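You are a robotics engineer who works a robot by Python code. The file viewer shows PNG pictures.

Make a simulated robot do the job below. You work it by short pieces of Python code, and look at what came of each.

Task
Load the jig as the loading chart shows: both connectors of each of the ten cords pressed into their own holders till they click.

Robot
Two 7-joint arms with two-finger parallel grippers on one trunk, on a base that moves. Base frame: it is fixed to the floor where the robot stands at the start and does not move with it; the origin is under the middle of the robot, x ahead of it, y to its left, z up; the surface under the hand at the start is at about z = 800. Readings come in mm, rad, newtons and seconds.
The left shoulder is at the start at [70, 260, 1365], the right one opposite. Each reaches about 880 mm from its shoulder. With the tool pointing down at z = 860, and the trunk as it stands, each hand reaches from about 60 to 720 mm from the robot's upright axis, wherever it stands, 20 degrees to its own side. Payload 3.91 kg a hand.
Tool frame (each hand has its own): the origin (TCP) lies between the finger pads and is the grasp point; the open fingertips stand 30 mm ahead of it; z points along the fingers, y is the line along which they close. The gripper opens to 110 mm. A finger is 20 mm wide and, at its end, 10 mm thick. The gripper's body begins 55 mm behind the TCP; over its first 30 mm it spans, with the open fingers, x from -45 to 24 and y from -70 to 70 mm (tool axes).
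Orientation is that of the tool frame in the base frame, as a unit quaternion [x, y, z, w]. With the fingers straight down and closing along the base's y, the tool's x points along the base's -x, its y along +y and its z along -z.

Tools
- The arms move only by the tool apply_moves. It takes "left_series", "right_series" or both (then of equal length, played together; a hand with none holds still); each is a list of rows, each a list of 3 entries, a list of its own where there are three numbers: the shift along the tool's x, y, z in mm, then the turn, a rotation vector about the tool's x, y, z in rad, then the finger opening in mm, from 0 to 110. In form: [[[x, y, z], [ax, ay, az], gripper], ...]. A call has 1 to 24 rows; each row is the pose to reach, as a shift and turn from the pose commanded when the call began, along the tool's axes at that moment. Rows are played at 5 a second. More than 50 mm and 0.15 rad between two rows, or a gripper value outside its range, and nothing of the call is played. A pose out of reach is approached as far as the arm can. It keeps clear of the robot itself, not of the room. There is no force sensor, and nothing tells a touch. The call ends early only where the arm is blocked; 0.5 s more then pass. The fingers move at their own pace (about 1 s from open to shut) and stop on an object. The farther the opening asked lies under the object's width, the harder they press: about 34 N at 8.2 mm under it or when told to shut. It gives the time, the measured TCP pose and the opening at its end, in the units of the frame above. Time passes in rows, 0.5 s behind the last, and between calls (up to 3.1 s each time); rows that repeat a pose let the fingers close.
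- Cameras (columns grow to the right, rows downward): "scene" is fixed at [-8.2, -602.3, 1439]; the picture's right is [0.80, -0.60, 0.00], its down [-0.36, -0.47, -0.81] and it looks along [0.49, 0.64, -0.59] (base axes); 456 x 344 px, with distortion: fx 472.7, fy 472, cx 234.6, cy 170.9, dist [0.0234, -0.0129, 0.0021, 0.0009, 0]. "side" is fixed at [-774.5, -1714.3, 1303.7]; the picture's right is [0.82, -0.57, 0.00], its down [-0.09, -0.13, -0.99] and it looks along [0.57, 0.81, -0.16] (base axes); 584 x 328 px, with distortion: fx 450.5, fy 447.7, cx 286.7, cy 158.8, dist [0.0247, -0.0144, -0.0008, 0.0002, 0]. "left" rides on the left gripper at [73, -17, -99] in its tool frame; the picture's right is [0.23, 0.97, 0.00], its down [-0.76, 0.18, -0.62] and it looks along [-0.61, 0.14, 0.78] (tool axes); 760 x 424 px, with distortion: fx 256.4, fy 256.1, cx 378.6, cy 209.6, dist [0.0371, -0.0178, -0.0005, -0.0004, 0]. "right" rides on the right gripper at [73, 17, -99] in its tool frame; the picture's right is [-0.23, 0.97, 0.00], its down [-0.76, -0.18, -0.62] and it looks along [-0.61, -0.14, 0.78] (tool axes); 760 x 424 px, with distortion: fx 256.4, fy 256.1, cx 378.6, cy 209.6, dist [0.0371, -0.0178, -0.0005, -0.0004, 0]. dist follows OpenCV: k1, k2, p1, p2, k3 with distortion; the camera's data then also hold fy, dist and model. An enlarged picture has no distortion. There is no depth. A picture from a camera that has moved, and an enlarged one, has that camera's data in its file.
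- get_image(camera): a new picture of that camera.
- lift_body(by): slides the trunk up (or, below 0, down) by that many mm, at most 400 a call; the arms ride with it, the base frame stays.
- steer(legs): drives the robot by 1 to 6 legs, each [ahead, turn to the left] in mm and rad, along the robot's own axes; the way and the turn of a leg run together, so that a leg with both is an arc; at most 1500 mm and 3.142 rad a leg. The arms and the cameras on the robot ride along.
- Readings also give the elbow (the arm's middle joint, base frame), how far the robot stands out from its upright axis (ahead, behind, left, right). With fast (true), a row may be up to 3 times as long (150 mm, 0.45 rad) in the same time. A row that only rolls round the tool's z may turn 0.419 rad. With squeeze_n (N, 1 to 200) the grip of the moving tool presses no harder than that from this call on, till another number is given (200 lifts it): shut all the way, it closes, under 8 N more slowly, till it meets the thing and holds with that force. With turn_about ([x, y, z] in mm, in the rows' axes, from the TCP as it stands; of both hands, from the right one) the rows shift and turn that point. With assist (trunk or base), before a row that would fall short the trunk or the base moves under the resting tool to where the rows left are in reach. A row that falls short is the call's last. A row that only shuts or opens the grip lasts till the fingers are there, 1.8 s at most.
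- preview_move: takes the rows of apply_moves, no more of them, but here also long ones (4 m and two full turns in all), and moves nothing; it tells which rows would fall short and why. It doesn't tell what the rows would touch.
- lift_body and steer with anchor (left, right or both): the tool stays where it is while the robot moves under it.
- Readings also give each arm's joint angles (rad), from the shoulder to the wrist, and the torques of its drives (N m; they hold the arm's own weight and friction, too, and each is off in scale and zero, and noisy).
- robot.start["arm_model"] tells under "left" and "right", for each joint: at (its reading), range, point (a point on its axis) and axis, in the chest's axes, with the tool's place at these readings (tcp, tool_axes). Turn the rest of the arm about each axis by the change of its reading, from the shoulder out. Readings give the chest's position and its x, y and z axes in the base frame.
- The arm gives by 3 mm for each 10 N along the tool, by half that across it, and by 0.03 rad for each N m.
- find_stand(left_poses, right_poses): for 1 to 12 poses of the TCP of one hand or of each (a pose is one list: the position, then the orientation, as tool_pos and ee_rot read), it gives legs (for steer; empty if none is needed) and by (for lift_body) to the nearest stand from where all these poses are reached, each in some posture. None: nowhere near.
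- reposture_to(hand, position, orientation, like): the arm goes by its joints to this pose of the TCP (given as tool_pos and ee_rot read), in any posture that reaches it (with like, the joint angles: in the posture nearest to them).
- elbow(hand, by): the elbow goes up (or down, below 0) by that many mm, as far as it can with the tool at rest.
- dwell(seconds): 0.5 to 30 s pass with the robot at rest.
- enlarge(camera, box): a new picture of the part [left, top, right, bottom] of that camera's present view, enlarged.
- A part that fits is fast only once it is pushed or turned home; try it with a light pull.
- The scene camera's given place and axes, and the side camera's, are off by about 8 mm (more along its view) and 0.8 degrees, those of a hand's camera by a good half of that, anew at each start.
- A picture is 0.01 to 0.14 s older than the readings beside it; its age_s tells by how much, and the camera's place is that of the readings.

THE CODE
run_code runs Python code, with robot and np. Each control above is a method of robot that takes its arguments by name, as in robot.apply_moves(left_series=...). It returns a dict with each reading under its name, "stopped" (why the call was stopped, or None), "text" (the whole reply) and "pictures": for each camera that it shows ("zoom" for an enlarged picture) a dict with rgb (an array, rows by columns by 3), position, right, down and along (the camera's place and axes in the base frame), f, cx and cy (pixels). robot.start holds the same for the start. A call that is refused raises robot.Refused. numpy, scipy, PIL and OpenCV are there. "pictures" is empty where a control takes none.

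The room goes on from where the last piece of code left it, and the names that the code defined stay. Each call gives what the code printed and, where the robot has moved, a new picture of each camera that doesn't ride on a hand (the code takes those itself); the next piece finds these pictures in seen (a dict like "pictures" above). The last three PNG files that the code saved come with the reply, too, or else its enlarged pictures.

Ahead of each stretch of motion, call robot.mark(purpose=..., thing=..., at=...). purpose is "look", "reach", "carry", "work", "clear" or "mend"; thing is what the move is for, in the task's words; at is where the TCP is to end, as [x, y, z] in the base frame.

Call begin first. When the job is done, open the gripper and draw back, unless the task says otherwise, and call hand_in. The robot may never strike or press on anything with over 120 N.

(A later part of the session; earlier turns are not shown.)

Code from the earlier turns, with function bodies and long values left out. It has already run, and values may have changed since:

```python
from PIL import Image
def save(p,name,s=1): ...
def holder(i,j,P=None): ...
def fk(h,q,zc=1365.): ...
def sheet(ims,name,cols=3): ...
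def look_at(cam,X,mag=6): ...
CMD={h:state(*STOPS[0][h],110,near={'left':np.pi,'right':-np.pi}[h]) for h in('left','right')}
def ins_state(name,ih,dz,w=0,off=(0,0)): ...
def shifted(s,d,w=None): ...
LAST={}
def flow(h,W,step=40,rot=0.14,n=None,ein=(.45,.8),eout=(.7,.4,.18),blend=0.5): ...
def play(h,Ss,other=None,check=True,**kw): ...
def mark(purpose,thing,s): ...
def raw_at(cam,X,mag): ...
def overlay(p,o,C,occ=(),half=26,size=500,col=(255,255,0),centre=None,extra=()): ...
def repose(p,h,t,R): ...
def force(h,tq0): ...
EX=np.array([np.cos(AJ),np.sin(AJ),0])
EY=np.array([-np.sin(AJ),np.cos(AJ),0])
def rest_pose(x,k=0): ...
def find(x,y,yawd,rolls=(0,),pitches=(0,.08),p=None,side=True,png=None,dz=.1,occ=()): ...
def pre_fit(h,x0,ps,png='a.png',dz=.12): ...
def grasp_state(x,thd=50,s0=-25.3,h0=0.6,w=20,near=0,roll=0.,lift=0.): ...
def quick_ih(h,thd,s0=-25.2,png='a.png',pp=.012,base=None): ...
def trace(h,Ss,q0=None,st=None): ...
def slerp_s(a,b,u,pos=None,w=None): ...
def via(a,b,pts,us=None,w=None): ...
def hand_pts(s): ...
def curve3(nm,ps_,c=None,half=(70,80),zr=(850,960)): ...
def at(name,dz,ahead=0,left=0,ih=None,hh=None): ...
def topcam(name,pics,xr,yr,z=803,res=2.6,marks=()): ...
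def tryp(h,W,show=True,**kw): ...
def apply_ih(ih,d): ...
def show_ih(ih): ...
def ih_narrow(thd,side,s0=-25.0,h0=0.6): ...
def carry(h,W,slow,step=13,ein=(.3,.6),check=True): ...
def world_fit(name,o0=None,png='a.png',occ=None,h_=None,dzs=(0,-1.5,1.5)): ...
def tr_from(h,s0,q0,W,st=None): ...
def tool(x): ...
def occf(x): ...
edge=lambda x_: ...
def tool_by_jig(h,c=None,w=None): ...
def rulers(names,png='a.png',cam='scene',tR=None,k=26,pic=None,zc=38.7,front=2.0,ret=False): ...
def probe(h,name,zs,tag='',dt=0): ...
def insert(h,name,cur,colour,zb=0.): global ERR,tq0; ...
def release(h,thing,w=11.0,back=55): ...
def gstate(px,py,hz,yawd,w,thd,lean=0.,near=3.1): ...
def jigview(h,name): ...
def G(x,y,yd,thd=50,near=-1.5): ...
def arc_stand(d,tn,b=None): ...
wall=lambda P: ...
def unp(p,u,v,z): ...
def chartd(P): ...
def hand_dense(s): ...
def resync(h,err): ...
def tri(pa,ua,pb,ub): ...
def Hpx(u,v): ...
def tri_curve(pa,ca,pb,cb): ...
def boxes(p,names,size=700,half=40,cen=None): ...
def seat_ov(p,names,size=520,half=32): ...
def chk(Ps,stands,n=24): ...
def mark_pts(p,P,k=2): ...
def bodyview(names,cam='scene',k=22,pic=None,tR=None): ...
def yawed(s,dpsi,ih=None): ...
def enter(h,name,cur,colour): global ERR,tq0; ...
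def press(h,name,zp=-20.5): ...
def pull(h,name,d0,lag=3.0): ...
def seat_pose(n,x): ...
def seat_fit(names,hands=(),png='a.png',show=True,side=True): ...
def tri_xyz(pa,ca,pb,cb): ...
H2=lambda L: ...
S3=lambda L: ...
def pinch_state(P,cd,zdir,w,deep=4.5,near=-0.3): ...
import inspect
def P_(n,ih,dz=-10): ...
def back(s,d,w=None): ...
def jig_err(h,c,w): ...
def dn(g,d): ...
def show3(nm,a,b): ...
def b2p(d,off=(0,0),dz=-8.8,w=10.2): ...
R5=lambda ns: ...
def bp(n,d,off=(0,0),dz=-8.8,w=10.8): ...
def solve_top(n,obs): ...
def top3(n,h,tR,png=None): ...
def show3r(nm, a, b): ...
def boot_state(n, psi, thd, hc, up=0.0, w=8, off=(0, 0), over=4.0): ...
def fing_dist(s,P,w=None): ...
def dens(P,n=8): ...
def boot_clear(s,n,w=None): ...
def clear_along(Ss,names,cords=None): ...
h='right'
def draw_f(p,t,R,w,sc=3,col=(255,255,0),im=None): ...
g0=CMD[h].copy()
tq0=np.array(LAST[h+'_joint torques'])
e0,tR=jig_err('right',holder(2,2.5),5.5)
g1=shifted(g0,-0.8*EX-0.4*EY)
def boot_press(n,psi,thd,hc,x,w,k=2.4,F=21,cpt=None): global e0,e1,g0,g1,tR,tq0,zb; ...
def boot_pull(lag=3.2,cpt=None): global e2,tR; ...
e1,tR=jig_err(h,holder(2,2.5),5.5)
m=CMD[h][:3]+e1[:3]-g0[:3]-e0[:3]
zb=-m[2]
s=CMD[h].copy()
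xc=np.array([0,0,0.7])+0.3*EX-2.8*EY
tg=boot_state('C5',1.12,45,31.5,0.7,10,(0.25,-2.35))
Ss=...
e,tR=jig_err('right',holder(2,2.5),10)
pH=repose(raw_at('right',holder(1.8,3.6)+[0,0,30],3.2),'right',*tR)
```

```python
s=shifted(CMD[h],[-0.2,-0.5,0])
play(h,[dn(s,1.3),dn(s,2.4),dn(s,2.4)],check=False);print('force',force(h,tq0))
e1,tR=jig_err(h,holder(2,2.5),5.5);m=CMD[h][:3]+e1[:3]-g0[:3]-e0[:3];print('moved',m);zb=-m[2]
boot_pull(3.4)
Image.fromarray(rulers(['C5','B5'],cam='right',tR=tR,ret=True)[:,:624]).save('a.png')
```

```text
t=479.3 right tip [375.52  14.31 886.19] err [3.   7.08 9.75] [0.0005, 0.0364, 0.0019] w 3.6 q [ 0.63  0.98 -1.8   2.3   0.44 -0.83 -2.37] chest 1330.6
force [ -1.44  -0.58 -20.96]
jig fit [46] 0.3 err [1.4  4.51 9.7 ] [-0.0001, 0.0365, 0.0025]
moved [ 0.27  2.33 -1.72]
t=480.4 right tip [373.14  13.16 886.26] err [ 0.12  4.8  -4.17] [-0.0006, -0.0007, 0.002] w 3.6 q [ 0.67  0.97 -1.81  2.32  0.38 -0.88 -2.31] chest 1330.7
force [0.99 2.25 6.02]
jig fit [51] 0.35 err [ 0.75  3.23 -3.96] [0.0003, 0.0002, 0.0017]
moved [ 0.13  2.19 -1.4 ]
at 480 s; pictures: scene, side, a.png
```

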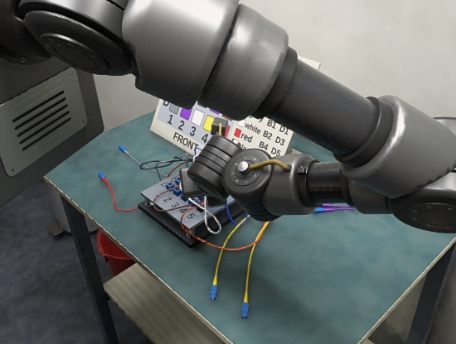

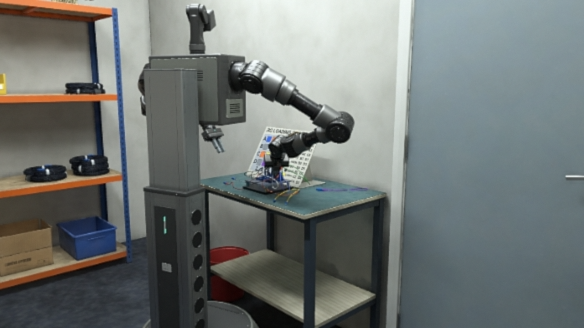

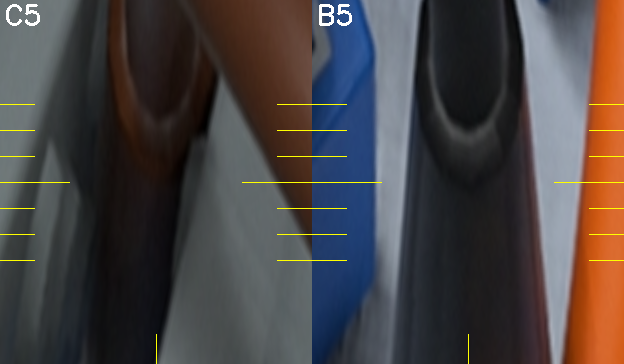

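```python
h='right';GW=8.8
for (x_,y_,yd) in((555,-92,160),(560,-75,150),(555,-92,155)):
    for thd in(52,55,58):
        g=G(x_,y_,yd,thd,-0.45);print((x_,y_,yd),thd,np.round(g,2),'wall %.0f chart %.0f'%(wall(hand_dense(g)),chartd(hand_dense(g))))
g=G(555,-92,158,56,-0.45);nd=np.array([np.cos(np.radians(158)),np.sin(np.radians(158)),0])
pre=shifted(g,nd*28+[0,0,38],11)
s=dn(g1,zb-0.2)
a0=CMD[h].copy();CMD[h]=shifted(s,0,10)
W=[back(shifted(s,0,10),45),np.array([400,-80,950,0.8,0.45,0,11]),np.array([490,-115,935,0.1,-0.15,0,11]),pre]
Ss=tryp(h,W,ein=(.25,.55));CMD[h]=a0
print('wall %.0f chart %.0f'%(min(wall(hand_dense(q)) for q in Ss),min(chartd(hand_dense(q)) for q in Ss)));clear_along([q+e for q in Ss[1:]],['C5','A5']);print(np.round(trace(h,Ss)[::3],2))
```

```text
(555, -92, 160) 52 [570.8  -97.75 807.    -0.35  -0.63   0.    20.  ] wall -3 chart 61
(555, -92, 160) 55 [570.52 -97.65 806.57  -0.35  -0.58   0.    20.  ] wall 8 chart 57
(555, -92, 160) 58 [570.26 -97.55 806.12  -0.35  -0.53   0.    20.  ] wall 20 chart 52
(560, -75, 150) 52 [574.56 -83.41 807.    -0.52  -0.63   0.    20.  ] wall 6 chart 65
(560, -75, 150) 55 [574.3  -83.26 806.57  -0.52  -0.58   0.    20.  ] wall 16 chart 60
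(560, -75, 150) 58 [574.06 -83.12 806.12  -0.52  -0.53   0.    20.  ] wall 26 chart 56
(555, -92, 155) 52 [570.24 -99.11 807.    -0.44  -0.63   0.    20.  ] wall 4 chart 67
(555, -92, 155) 55 [569.97 -98.98 806.57  -0.44  -0.58   0.    20.  ] wall 15 chart 63
(555, -92, 155) 58 [569.72 -98.86 806.12  -0.44  -0.53   0.    20.  ] wall 26 chart 58
18 R4,5,6:j4 q3 max -1.81 j5 min -0.77 j6 min -1.10 j2 min 0.61 end [ 1.48  0.61 -2.45  1.19 -0.63  0.79  0.04]
wall 39 chart 36
{'orange': 36.2, 'bluef': 48.6, 'brown': 5.9, 'white': 28.7, 'green': 49.3, 'black': 34.6} {'C5': 24.3, 'A5': 50.7} chart 34
[[ 0.65  1.01 -1.81  2.35  0.41 -0.88 -2.35  0.  ]
 [ 1.44  0.95 -2.48  2.51  0.   -1.1  -1.45  0.02]
 [ 1.82  0.64 -2.57  2.45 -0.75 -0.73 -0.2   0.  ]
 [ 1.89  0.67 -2.56  2.17 -0.76 -0.2  -0.07  0.  ]
 [ 1.78  0.67 -2.54  1.77 -0.73  0.28 -0.03  0.  ]
 [ 1.54  0.63 -2.47  1.31 -0.65  0.7   0.02  0.  ]]
at 480 s; pictures: scene, side
```

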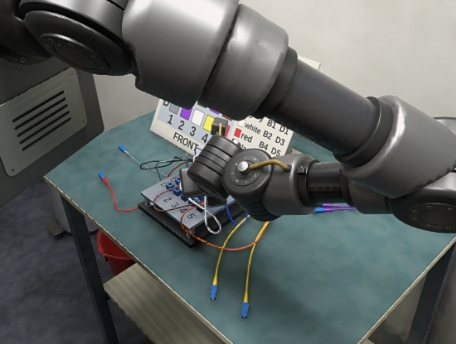

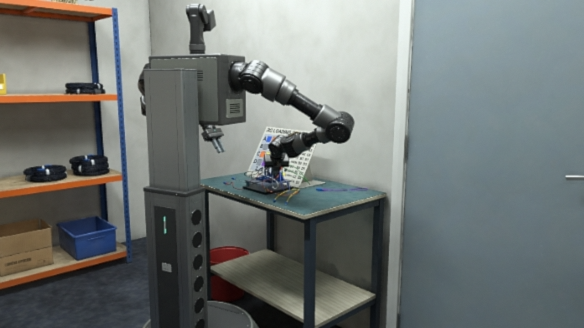

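```python
g=G(555,-92,158,58,-0.45);pre=shifted(g,nd*26+[0,0,42],11)
a0=CMD[h].copy();CMD[h]=shifted(s,0,10)
W=[back(shifted(s,0,10),26),np.array([385,-50,925,1.25,0.55,0,10]),np.array([450,-115,935,0.9,0.1,0,10]),np.array([520,-115,905,0.1,-0.3,0,10]),shifted(pre,0,10)]
Ss=tryp(h,W,ein=(.25,.55));CMD[h]=a0
print('wall %.0f chart %.0f'%(min(wall(hand_dense(q)) for q in Ss),min(chartd(hand_dense(q)) for q in Ss)));clear_along([q+e for q in Ss[1:]],['C5','A5']);print(np.round(trace(h,Ss)[::2],2))
```

```text
20 ok q3 max -1.81 j5 min -1.10 j6 min -0.89 j2 min 0.68 end [ 1.36  0.68 -2.07  1.14 -1.03  0.62 -0.2 ]
wall 45 chart 36
{'orange': 34.0, 'bluef': 44.9, 'brown': 3.4, 'white': 26.6, 'green': 46.0, 'black': 31.7} {'C5': 21.6, 'A5': 47.0} chart 34
[[ 0.65  1.01 -1.81  2.35  0.4  -0.88 -2.34  0.  ]
 [ 1.06  1.11 -1.96  2.43 -0.2  -0.86 -1.79  0.  ]
 [ 1.47  1.   -2.11  2.43 -0.79 -0.72 -1.08  0.  ]
 [ 1.62  0.91 -2.17  2.33 -1.   -0.49 -0.74  0.  ]
 [ 1.66  0.85 -2.18  2.17 -1.07 -0.27 -0.57  0.  ]
 [ 1.65  0.81 -2.17  1.98 -1.09 -0.06 -0.46  0.  ]
 [ 1.61  0.78 -2.15  1.77 -1.1   0.13 -0.38  0.  ]
 [ 1.54  0.75 -2.13  1.54 -1.09  0.32 -0.32  0.  ]
 [ 1.43  0.71 -2.1   1.3  -1.06  0.5  -0.25  0.  ]
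 [ 1.37  0.68 -2.08  1.16 -1.03  0.6  -0.21  0.  ]]
at 480 s; pictures: scene, side
```

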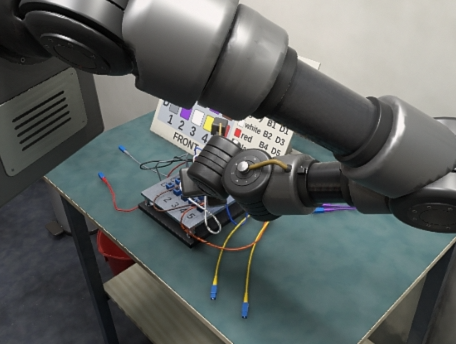

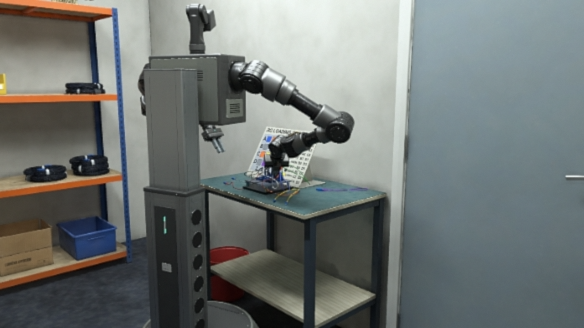

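```python
mark('clear','brown connector in C5',back(s,26))
play(h,[s,s,shifted(s,0,10)],check=False)
mark('reach','purple connector',pre)
play(h,Ss)
rulers(['A1','A2','A3','A4','A5','B1','B2','B3','B4','B5','C3','C5','D3'],'a.png')
pS=look_at('scene',[575,-92,803],6);save(pS,'b.png',2.5)
pH=look_at('right',[570,-88,803],3);save(pH,'c.png',1.8)
```

```text
t=481.6 right tip [372.92  12.88 885.93] err [-0.11  4.52 -1.29] [-0.0006, 0.009, 0.0015] w 9.4 q [ 0.65  0.97 -1.8   2.32  0.4  -0.87 -2.33] chest 1330.3
t=486.1 right tip [547.7  -84.44 846.34] err [ 1.74  3.91 -1.78] [-0.0002, -0.0003, 0.0051] w 9.4 q [ 1.36  0.67 -2.06  1.14 -1.03  0.62 -0.2 ] chest 1329.6
at 486 s; pictures: scene, side, a.png, b.png, c.png
```

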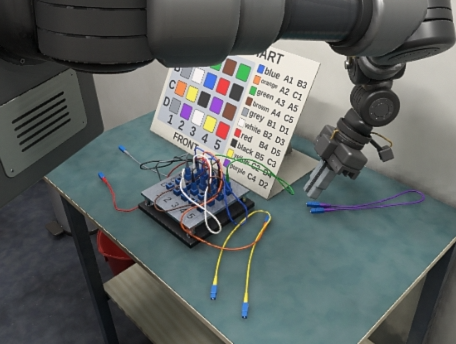

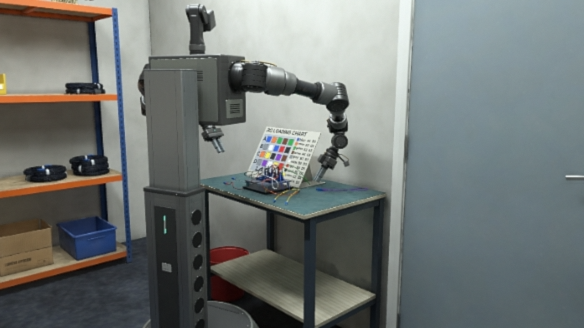

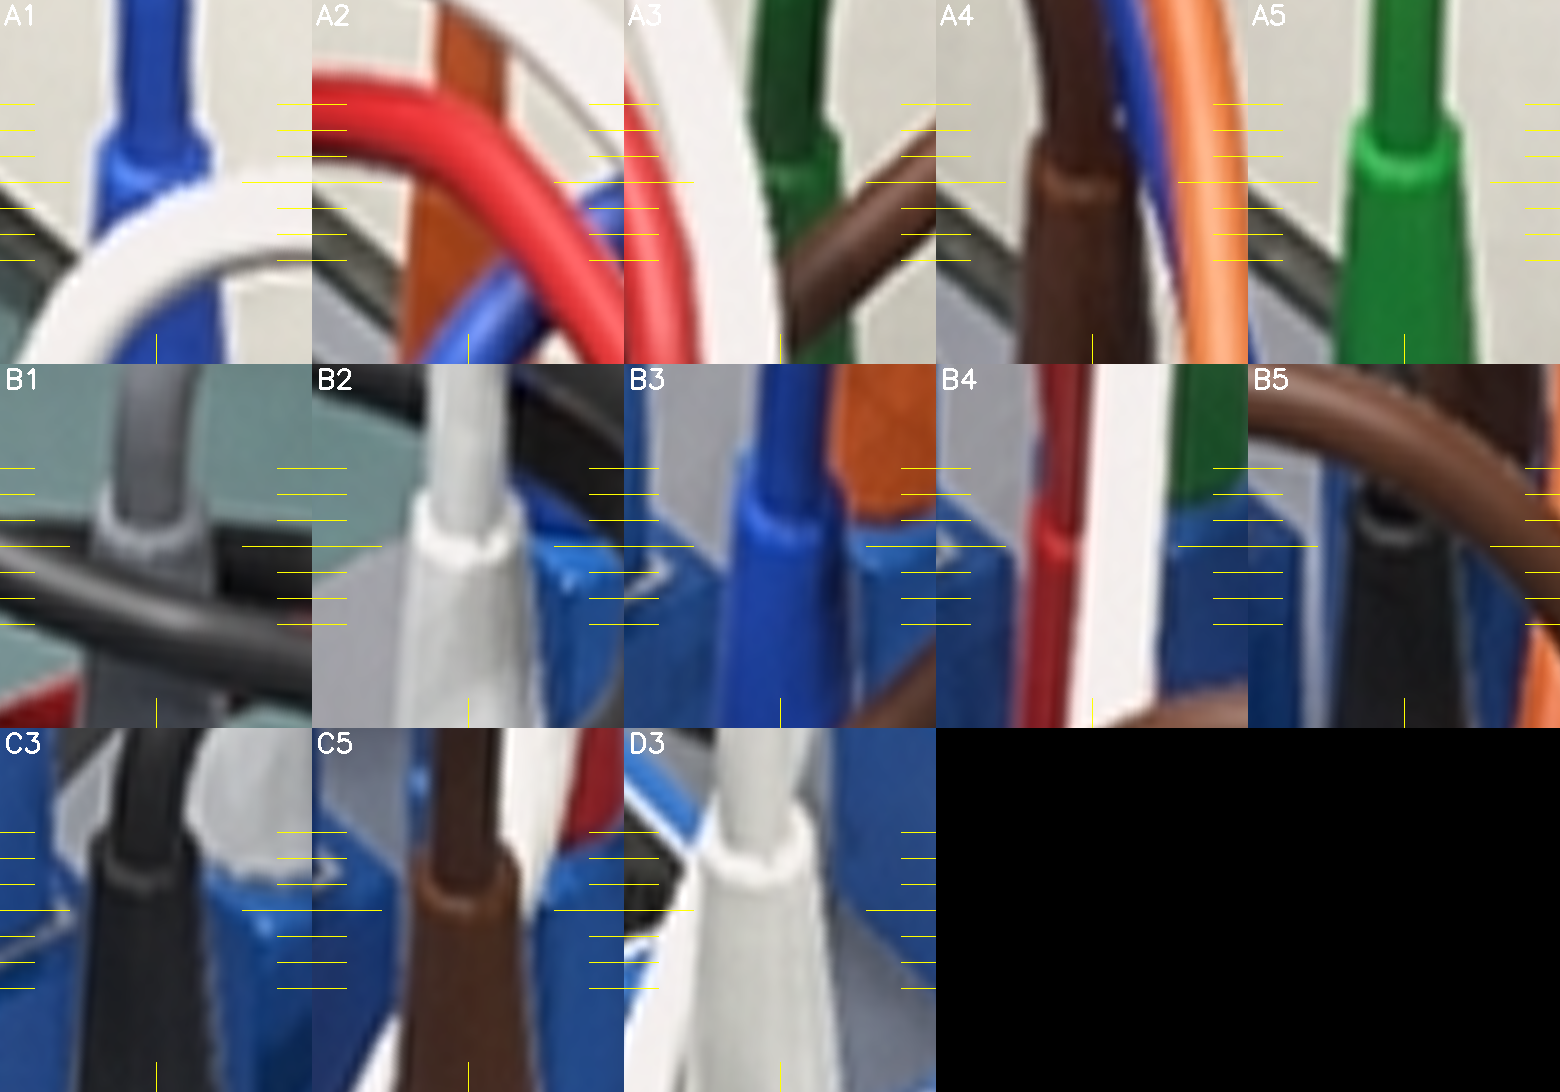

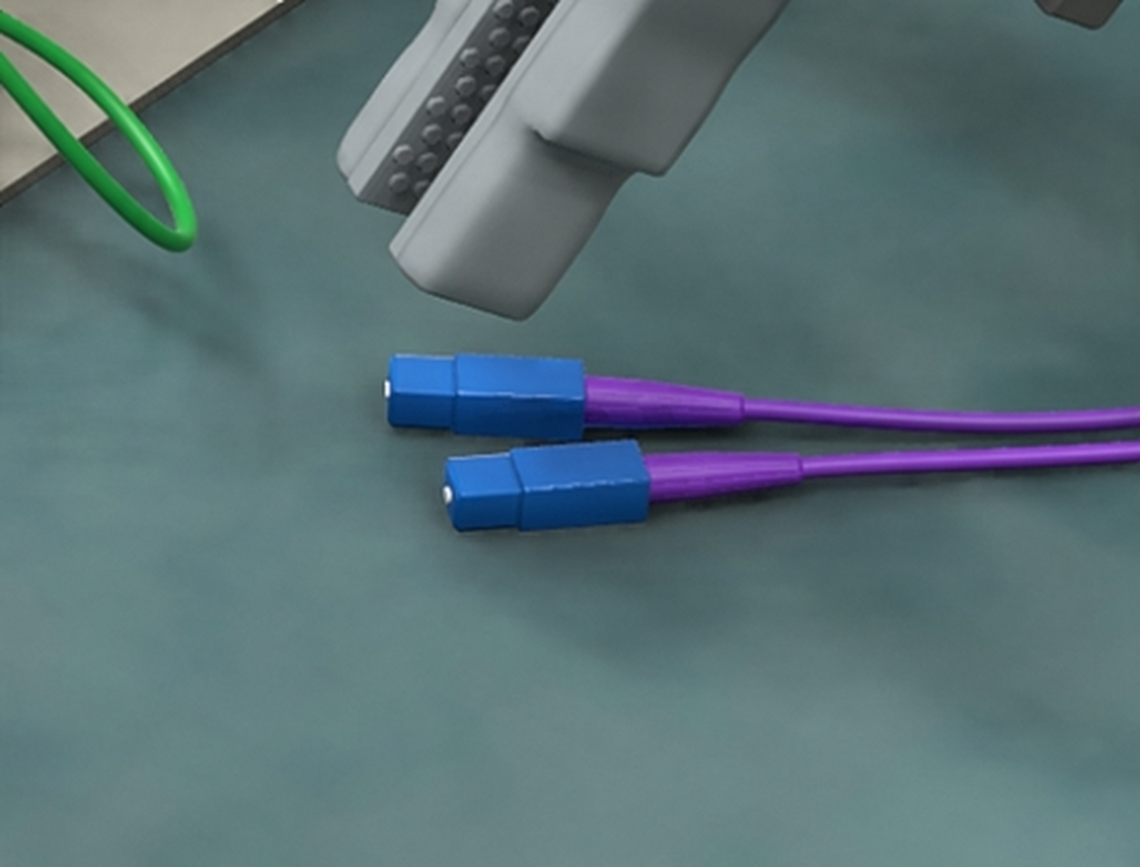

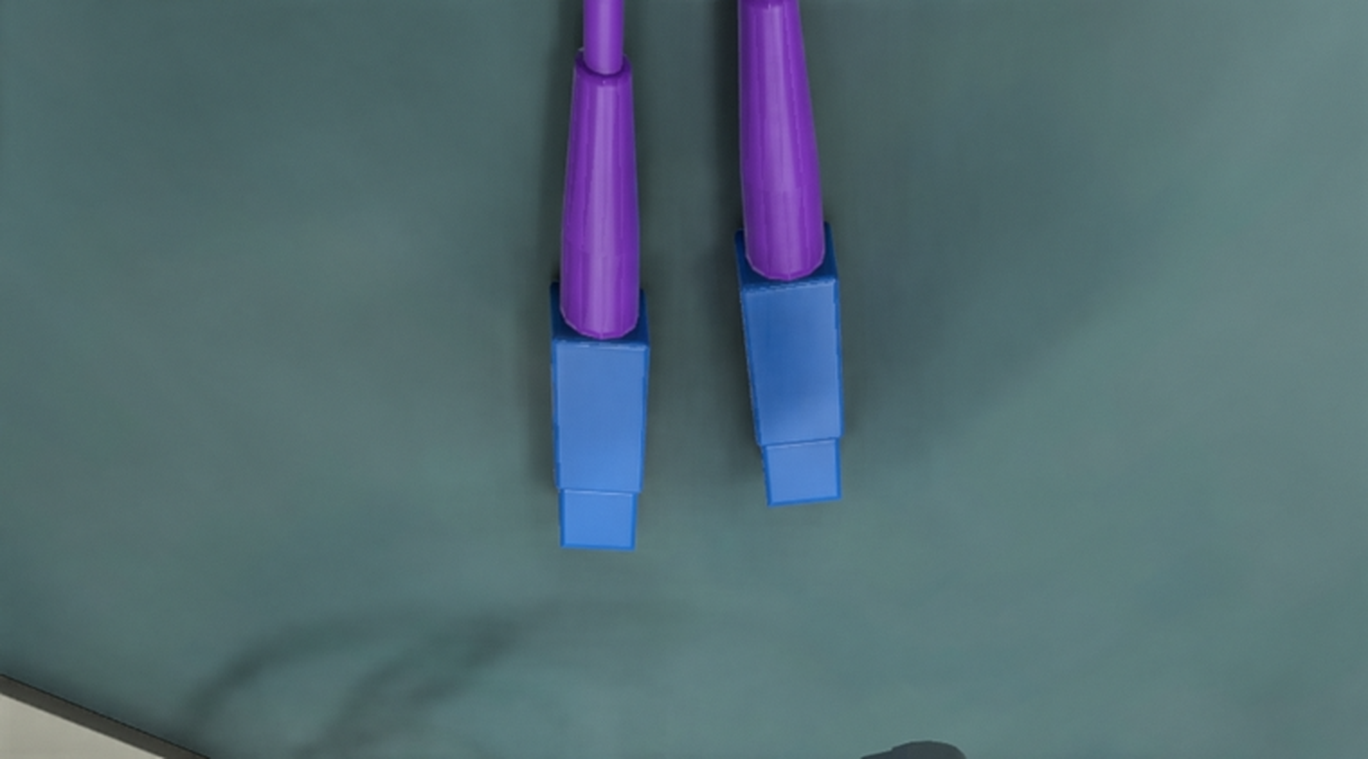

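```python
xf,ps=find(560,-75,150,png='a.png',side=False)
xn,ps=find(555,-92,158,png='b.png',side=False)
xn2,err=pre_fit(h,xn,ps,'c.png')
o,C=rest_pose(xn2);of,Cf=rest_pose(xf)
for s_ in(0,-9,-18,-27,-40): print(s_,np.round((of+Cf@[s_,0,0]-o)@C,1))
```

```text
conn [560.32 -68.54] yaw 135.0 dz 0.0 pitch 1.7 roll -0.7 [162] 0.41
conn [551.11 -89.82] yaw 144.4 dz -0.0 pitch 3.7 roll -2.5 [157] 0.52
conn [551.09 -90.18] yaw 148.2 dz -0.0 pitch 0.8 roll -0.9 tool corr [-1.08 -0.77 -0.32] [133, 159] 0.45
err [ 0.66  3.14 -2.1 ] [-0.0011, -0.0024, 0.0074]
0 [  3.6 -23.2  -0.4]
-9 [ -5.2 -21.2  -0.2]
-18 [-13.9 -19.2  -0.1]
-27 [-22.7 -17.1   0.1]
-40 [-35.4 -14.2   0.4]
at 486 s; pictures: a.png, b.png, c.png
```

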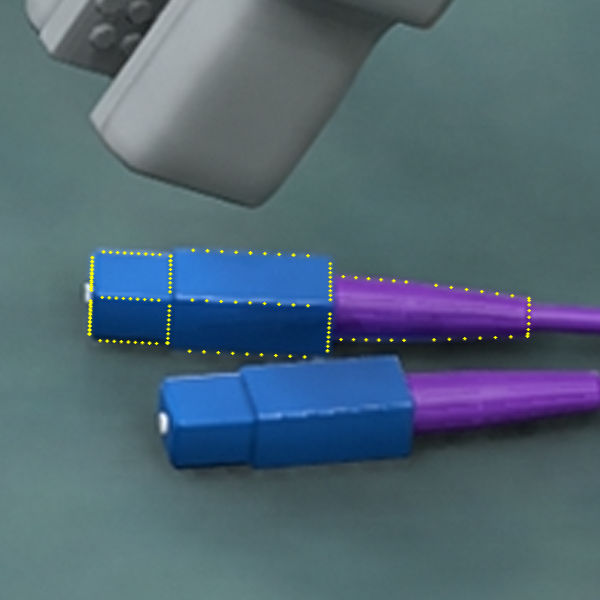

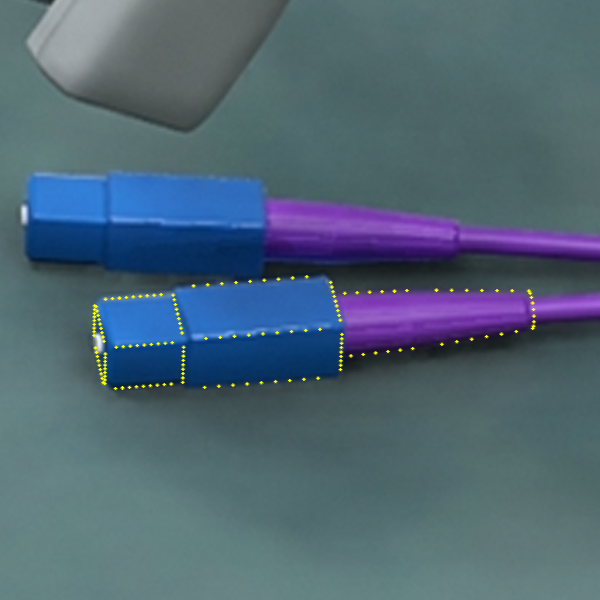

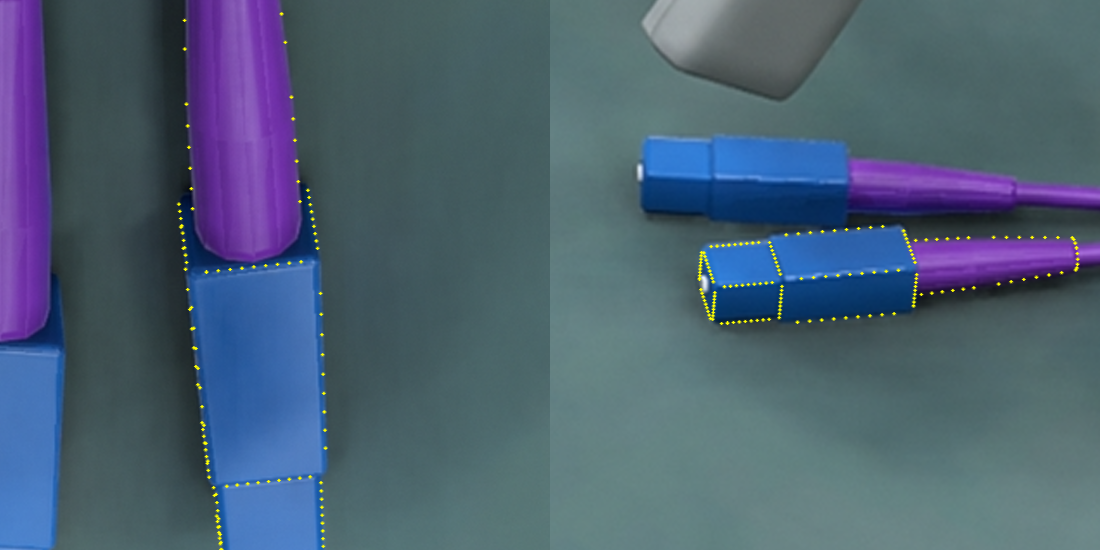

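```python
x=xn2.copy();x[4]=0.03
pk=grasp_state(x,thd=54,s0=-25.0,near=-0.5);print('wall',wall(hand_dense(pk)))
o,C=rest_pose(x);nd=np.r_[C[:2,0],0];sd=-np.r_[C[:2,1],0]
def pkp(ds,up,w,side=0): return shifted(pk-err,nd*ds+sd*side+[0,0,up],w)
mark('reach','purple connector',pk)
Ss=flow(h,[pkp(24,16,10,.3),pkp(24,1.5,10,.3)],step=14,eout=(.55,.25,.08))
play(h,Ss)
pH=look_at('right',[560,-88,803],3.5);save(pH,'c.png',1.5)
pS=look_at('scene',[575,-92,803],6);save(pS,'b.png',2.)
```

```text
wall 26.485959542691717
t=487.5 right tip [545.16 -86.13 809.62] err [ 0.67  3.14 -0.74] [0.0008, 0.0024, 0.0093] w 9.4 q [ 1.23  0.66 -2.01  1.   -0.96  0.68 -0.13] chest 1329.6
at 488 s; pictures: scene, side, c.png, b.png
```

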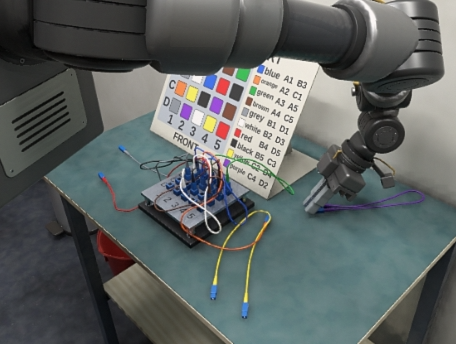

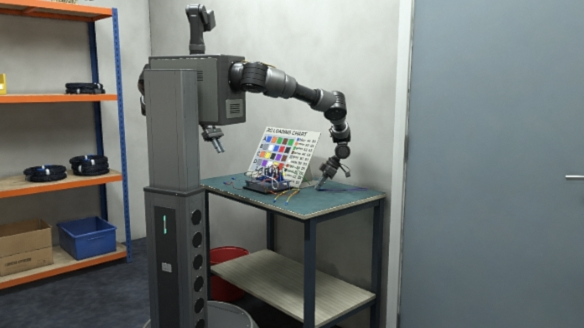

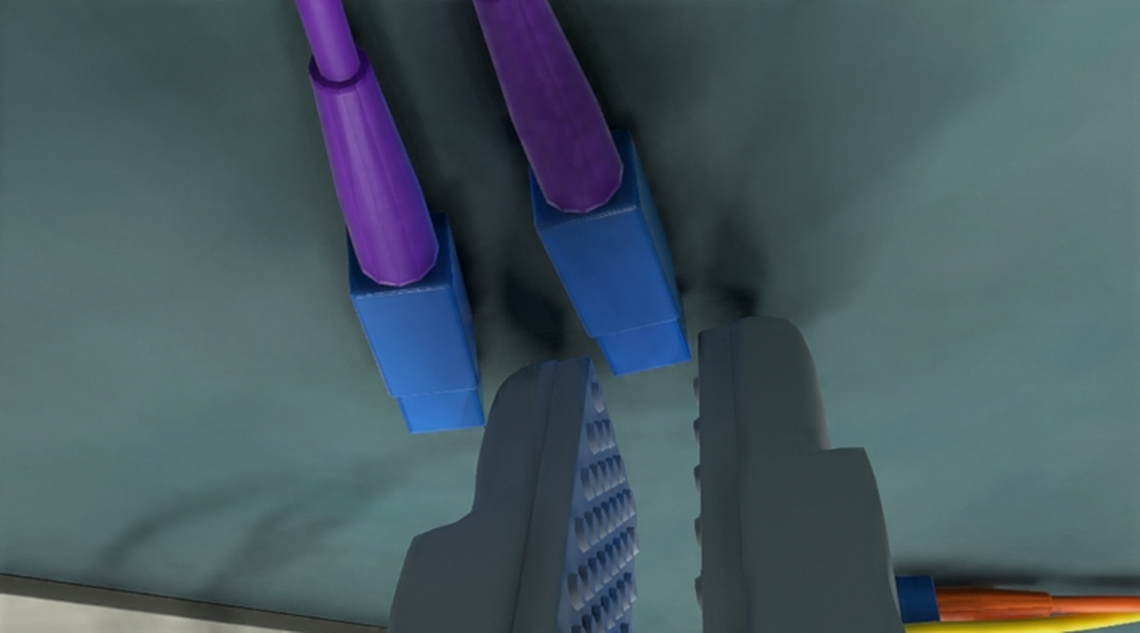

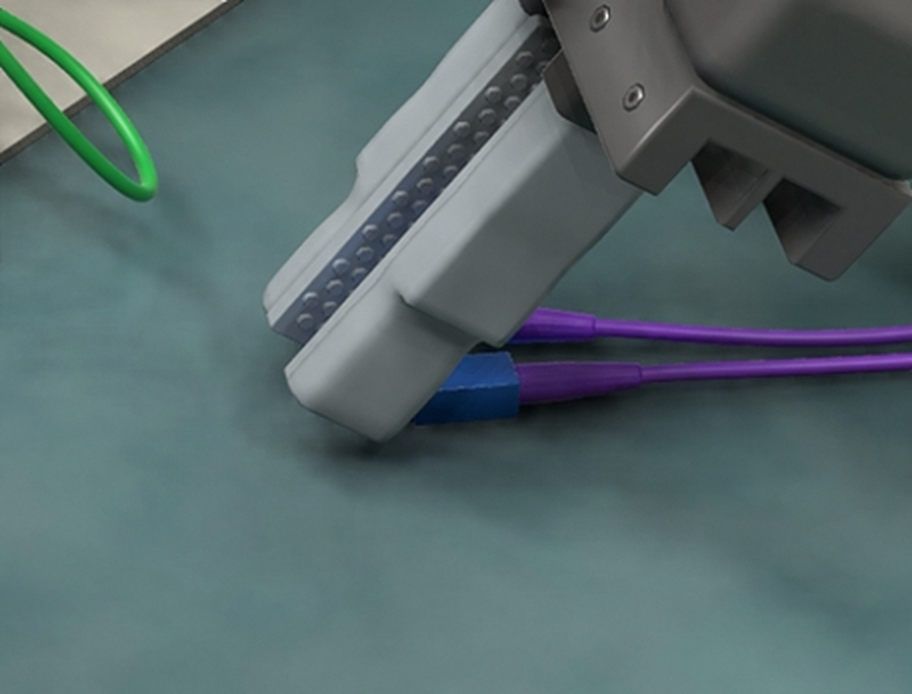

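```python
play(h,[pkp(21,0.5,10,.5),pkp(18,0.3,10,.6),pkp(17,0.3,36,.8),pkp(14,0.3,36,.8),pkp(9,0.6,15,.3),pkp(5,1,15)],check=False)
pH=look_at('right',[565,-88,803],3.);save(pH,'c.png',1.5)
pS=look_at('scene',[575,-92,803],6);save(pS,'b.png',2.)
```

```text
t=489.1 right tip [561.57 -95.97 807.53] err [ 1.09  3.58 -2.33] [-0.0006, 0.0029, 0.0082] w 15.0 q [ 1.24  0.63 -2.06  0.89 -0.96  0.77 -0.18] chest 1329.6
at 489 s; pictures: scene, side, c.png, b.png
```

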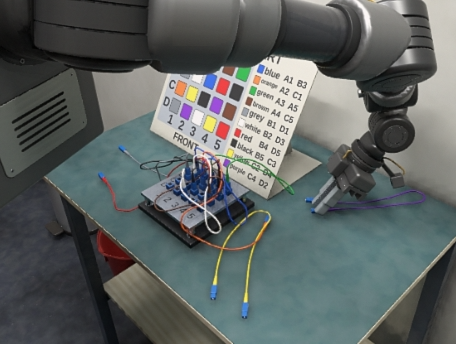

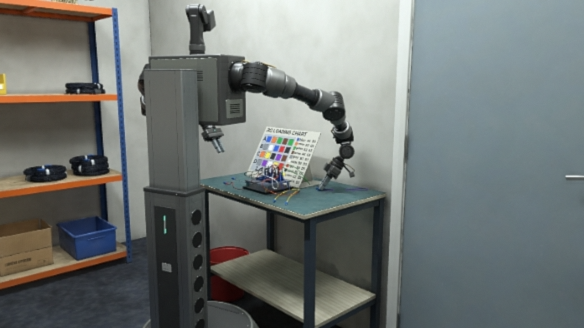

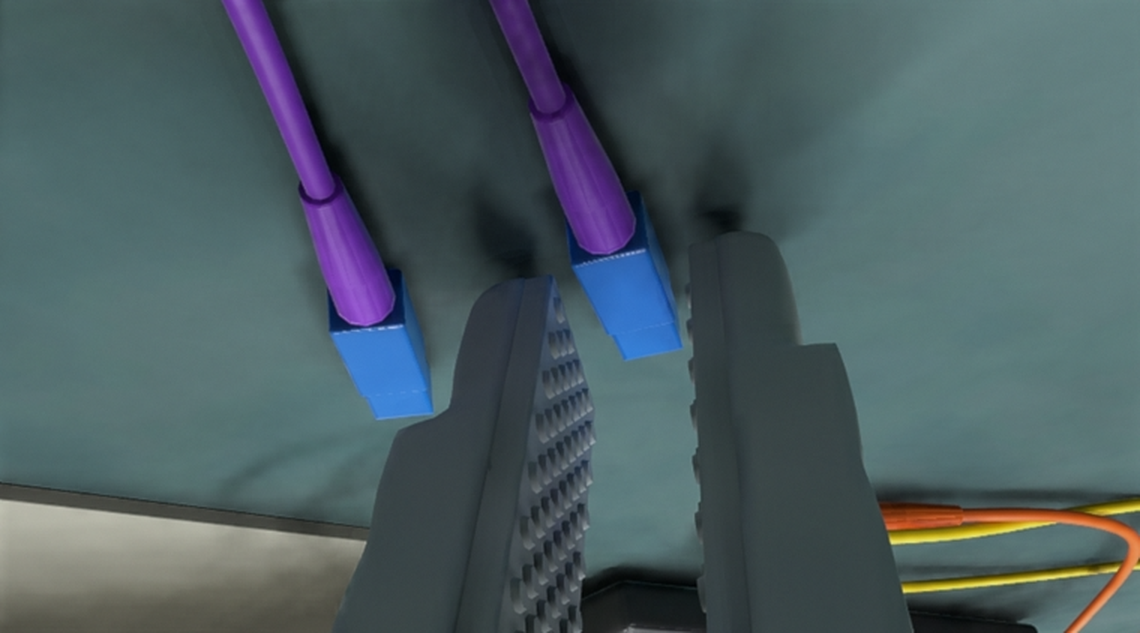

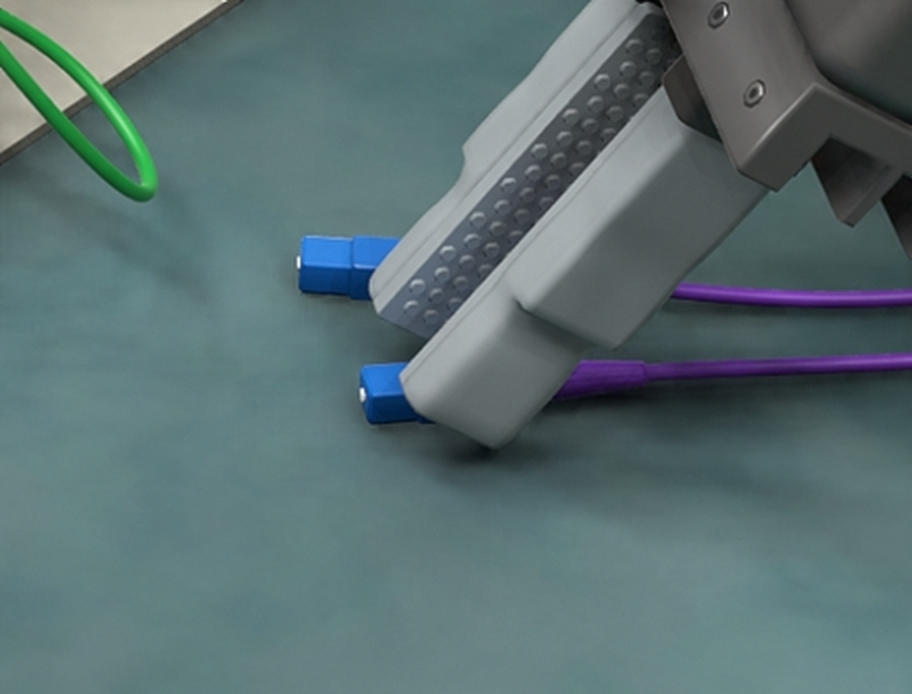

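```python
x3,err=pre_fit(h,xn2,ps,'a.png')
x=x3.copy();pk=grasp_state(x,thd=54,s0=-25.6,near=-0.5)
t_=pk-err;t_[6]=15;print(t_-CMD[h])
a=CMD[h].copy()
play(h,[a+(t_-a)*.6,t_,t_,shifted(t_,0,0)],check=False)
IH=quick_ih(h,54,s0=-25.6,png='b.png')
```

```text
conn [551.2  -90.21] yaw 148.6 dz -0.1 pitch 0.3 roll -0.3 tool corr [-0.87 -0.08  1.03] [130, 158] 0.4
err [ 0.23  3.5  -1.3 ] [0.0035, 0.0024, 0.0118]
[ 5.43 -3.28 -2.07  0.   -0.03 -0.    0.  ]
t=490.4 right tip [566.16 -98.72 807.33] err [ 0.26  4.11 -0.47] [-0.0008, 0.0022, 0.0113] w 7.8 q [ 1.23  0.59 -2.12  0.79 -0.96  0.88 -0.22] chest 1329.6
in hand [59] 0.28 slant 54.15 deg, finger corner s -25.10 h 1.95, nose y 0.03, yaw 0.05 roll 0.00
at 490 s; pictures: scene, side, a.png, b.png
```

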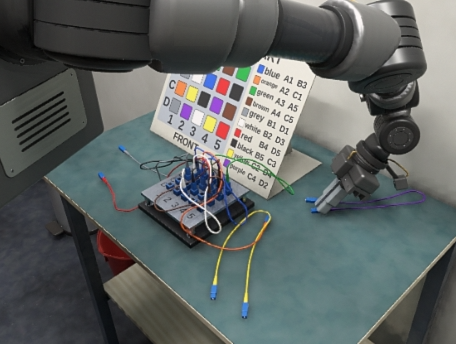

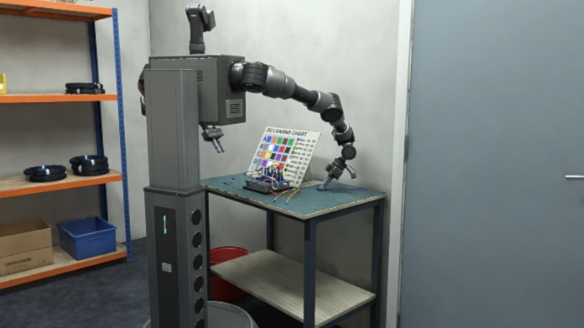

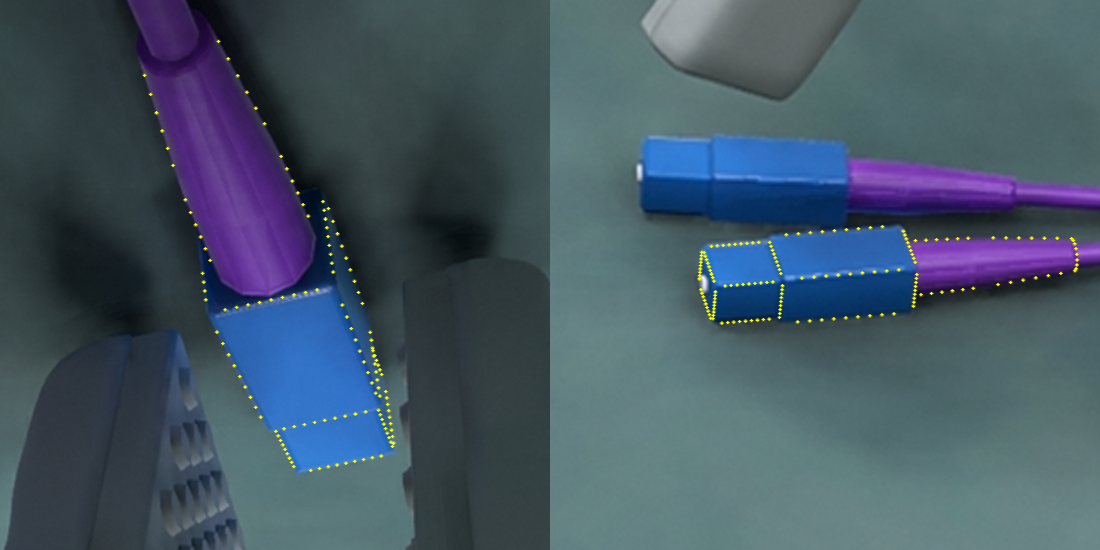

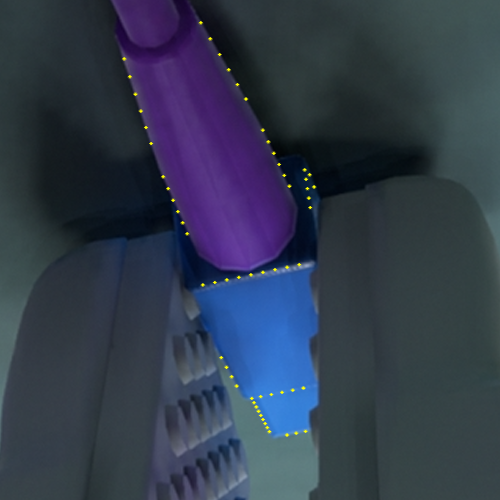

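```python
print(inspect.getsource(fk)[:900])
def occl(h,q,st,X):
    t,R,pts,axs=fk(h,np.array(q));return pts
q=np.array(LAST['right_joint angles']);t,R,pts,axs=fk('right',q);print(np.round(pts),t)
c4=ins_state('C4',IH,-10);print(c4)
xy1,ps1=find(272,-140,-140,png='a.png');xy2,ps2=find(283,-225,-130,png='b.png')
xo,pso=find(473,-42,45,rolls=(0,1.57),png='c.png',side=False)
```

```text
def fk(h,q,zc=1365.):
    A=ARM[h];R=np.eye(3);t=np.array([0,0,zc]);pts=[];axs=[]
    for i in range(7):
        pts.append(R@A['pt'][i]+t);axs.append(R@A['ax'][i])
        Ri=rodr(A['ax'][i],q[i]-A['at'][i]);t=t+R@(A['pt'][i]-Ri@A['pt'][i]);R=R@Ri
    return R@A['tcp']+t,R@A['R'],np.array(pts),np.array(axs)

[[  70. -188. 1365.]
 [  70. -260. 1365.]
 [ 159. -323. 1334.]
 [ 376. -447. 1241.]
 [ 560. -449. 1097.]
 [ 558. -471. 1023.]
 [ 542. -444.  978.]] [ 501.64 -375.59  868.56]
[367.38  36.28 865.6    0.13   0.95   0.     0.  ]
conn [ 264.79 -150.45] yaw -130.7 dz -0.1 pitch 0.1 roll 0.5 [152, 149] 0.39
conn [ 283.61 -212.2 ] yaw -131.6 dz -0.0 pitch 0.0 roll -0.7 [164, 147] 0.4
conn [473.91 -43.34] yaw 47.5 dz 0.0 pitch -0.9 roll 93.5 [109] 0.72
at 490 s; pictures: a.png, b.png, c.png
```

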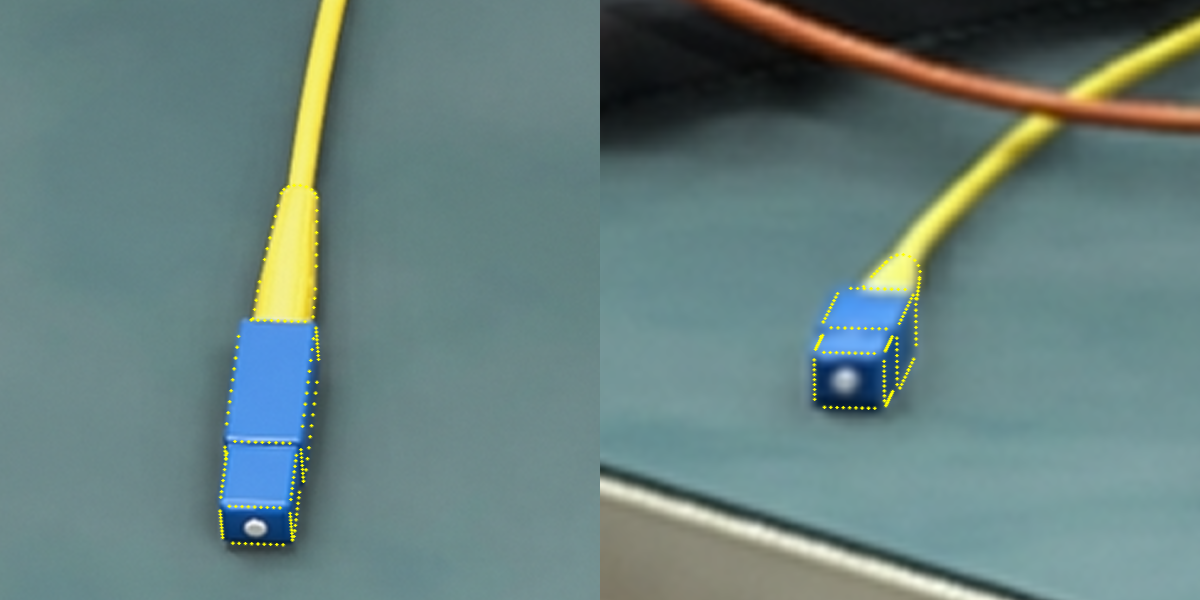

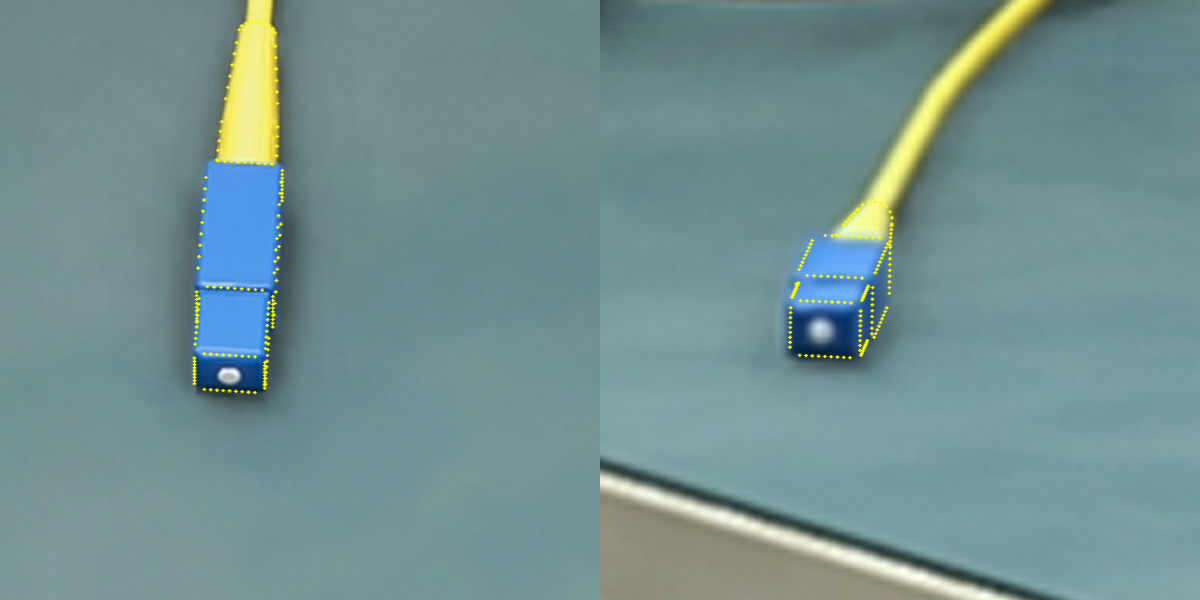

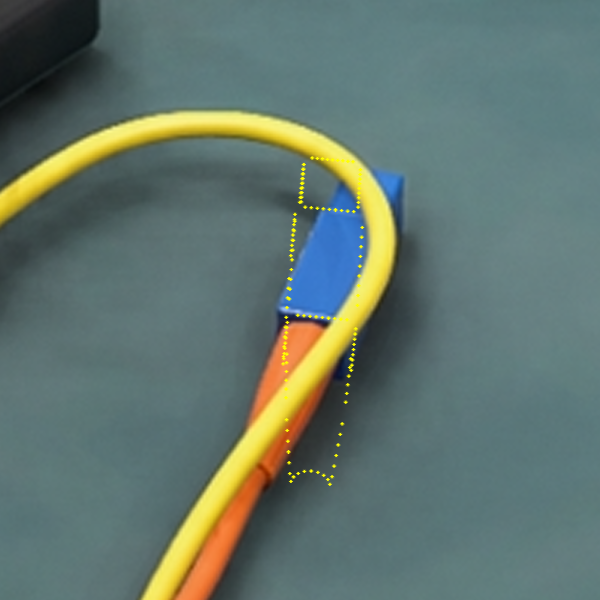

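```python
for yw in(28,36):
    xo,pso=find(478,-47,yw,rolls=(0,),png=None,side=False)
    xo2,pso=find(478,-47,yw,rolls=(1.57,),png=None,side=False)
sheet([overlay(pso,*rest_pose(xx),half=34,size=700,centre=rest_pose(xo)[0]+rest_pose(xo)[1]@[-20,0,0]) for xx in(xo,xo2)],'a.png')
pS=look_at('scene',[380,-80,815],3.2);save(pS,'b.png',3)
pD=look_at('side',[400,-70,820],6);save(pD,'c.png',2.4)
```

```text
conn [474.59 -42.98] yaw 47.6 dz 0.0 pitch -1.1 roll -1.7 [104] 0.77
conn [473.59 -44.7 ] yaw 47.5 dz 0.0 pitch -0.5 roll 91.2 [106] 0.72
conn [473.46 -43.05] yaw 48.1 dz -0.0 pitch -3.3 roll 5.8 [98] 0.75
conn [474.61 -44.18] yaw 45.3 dz 0.0 pitch -1.3 roll 93.0 [112] 0.8
at 490 s; pictures: a.png, b.png, c.png
```

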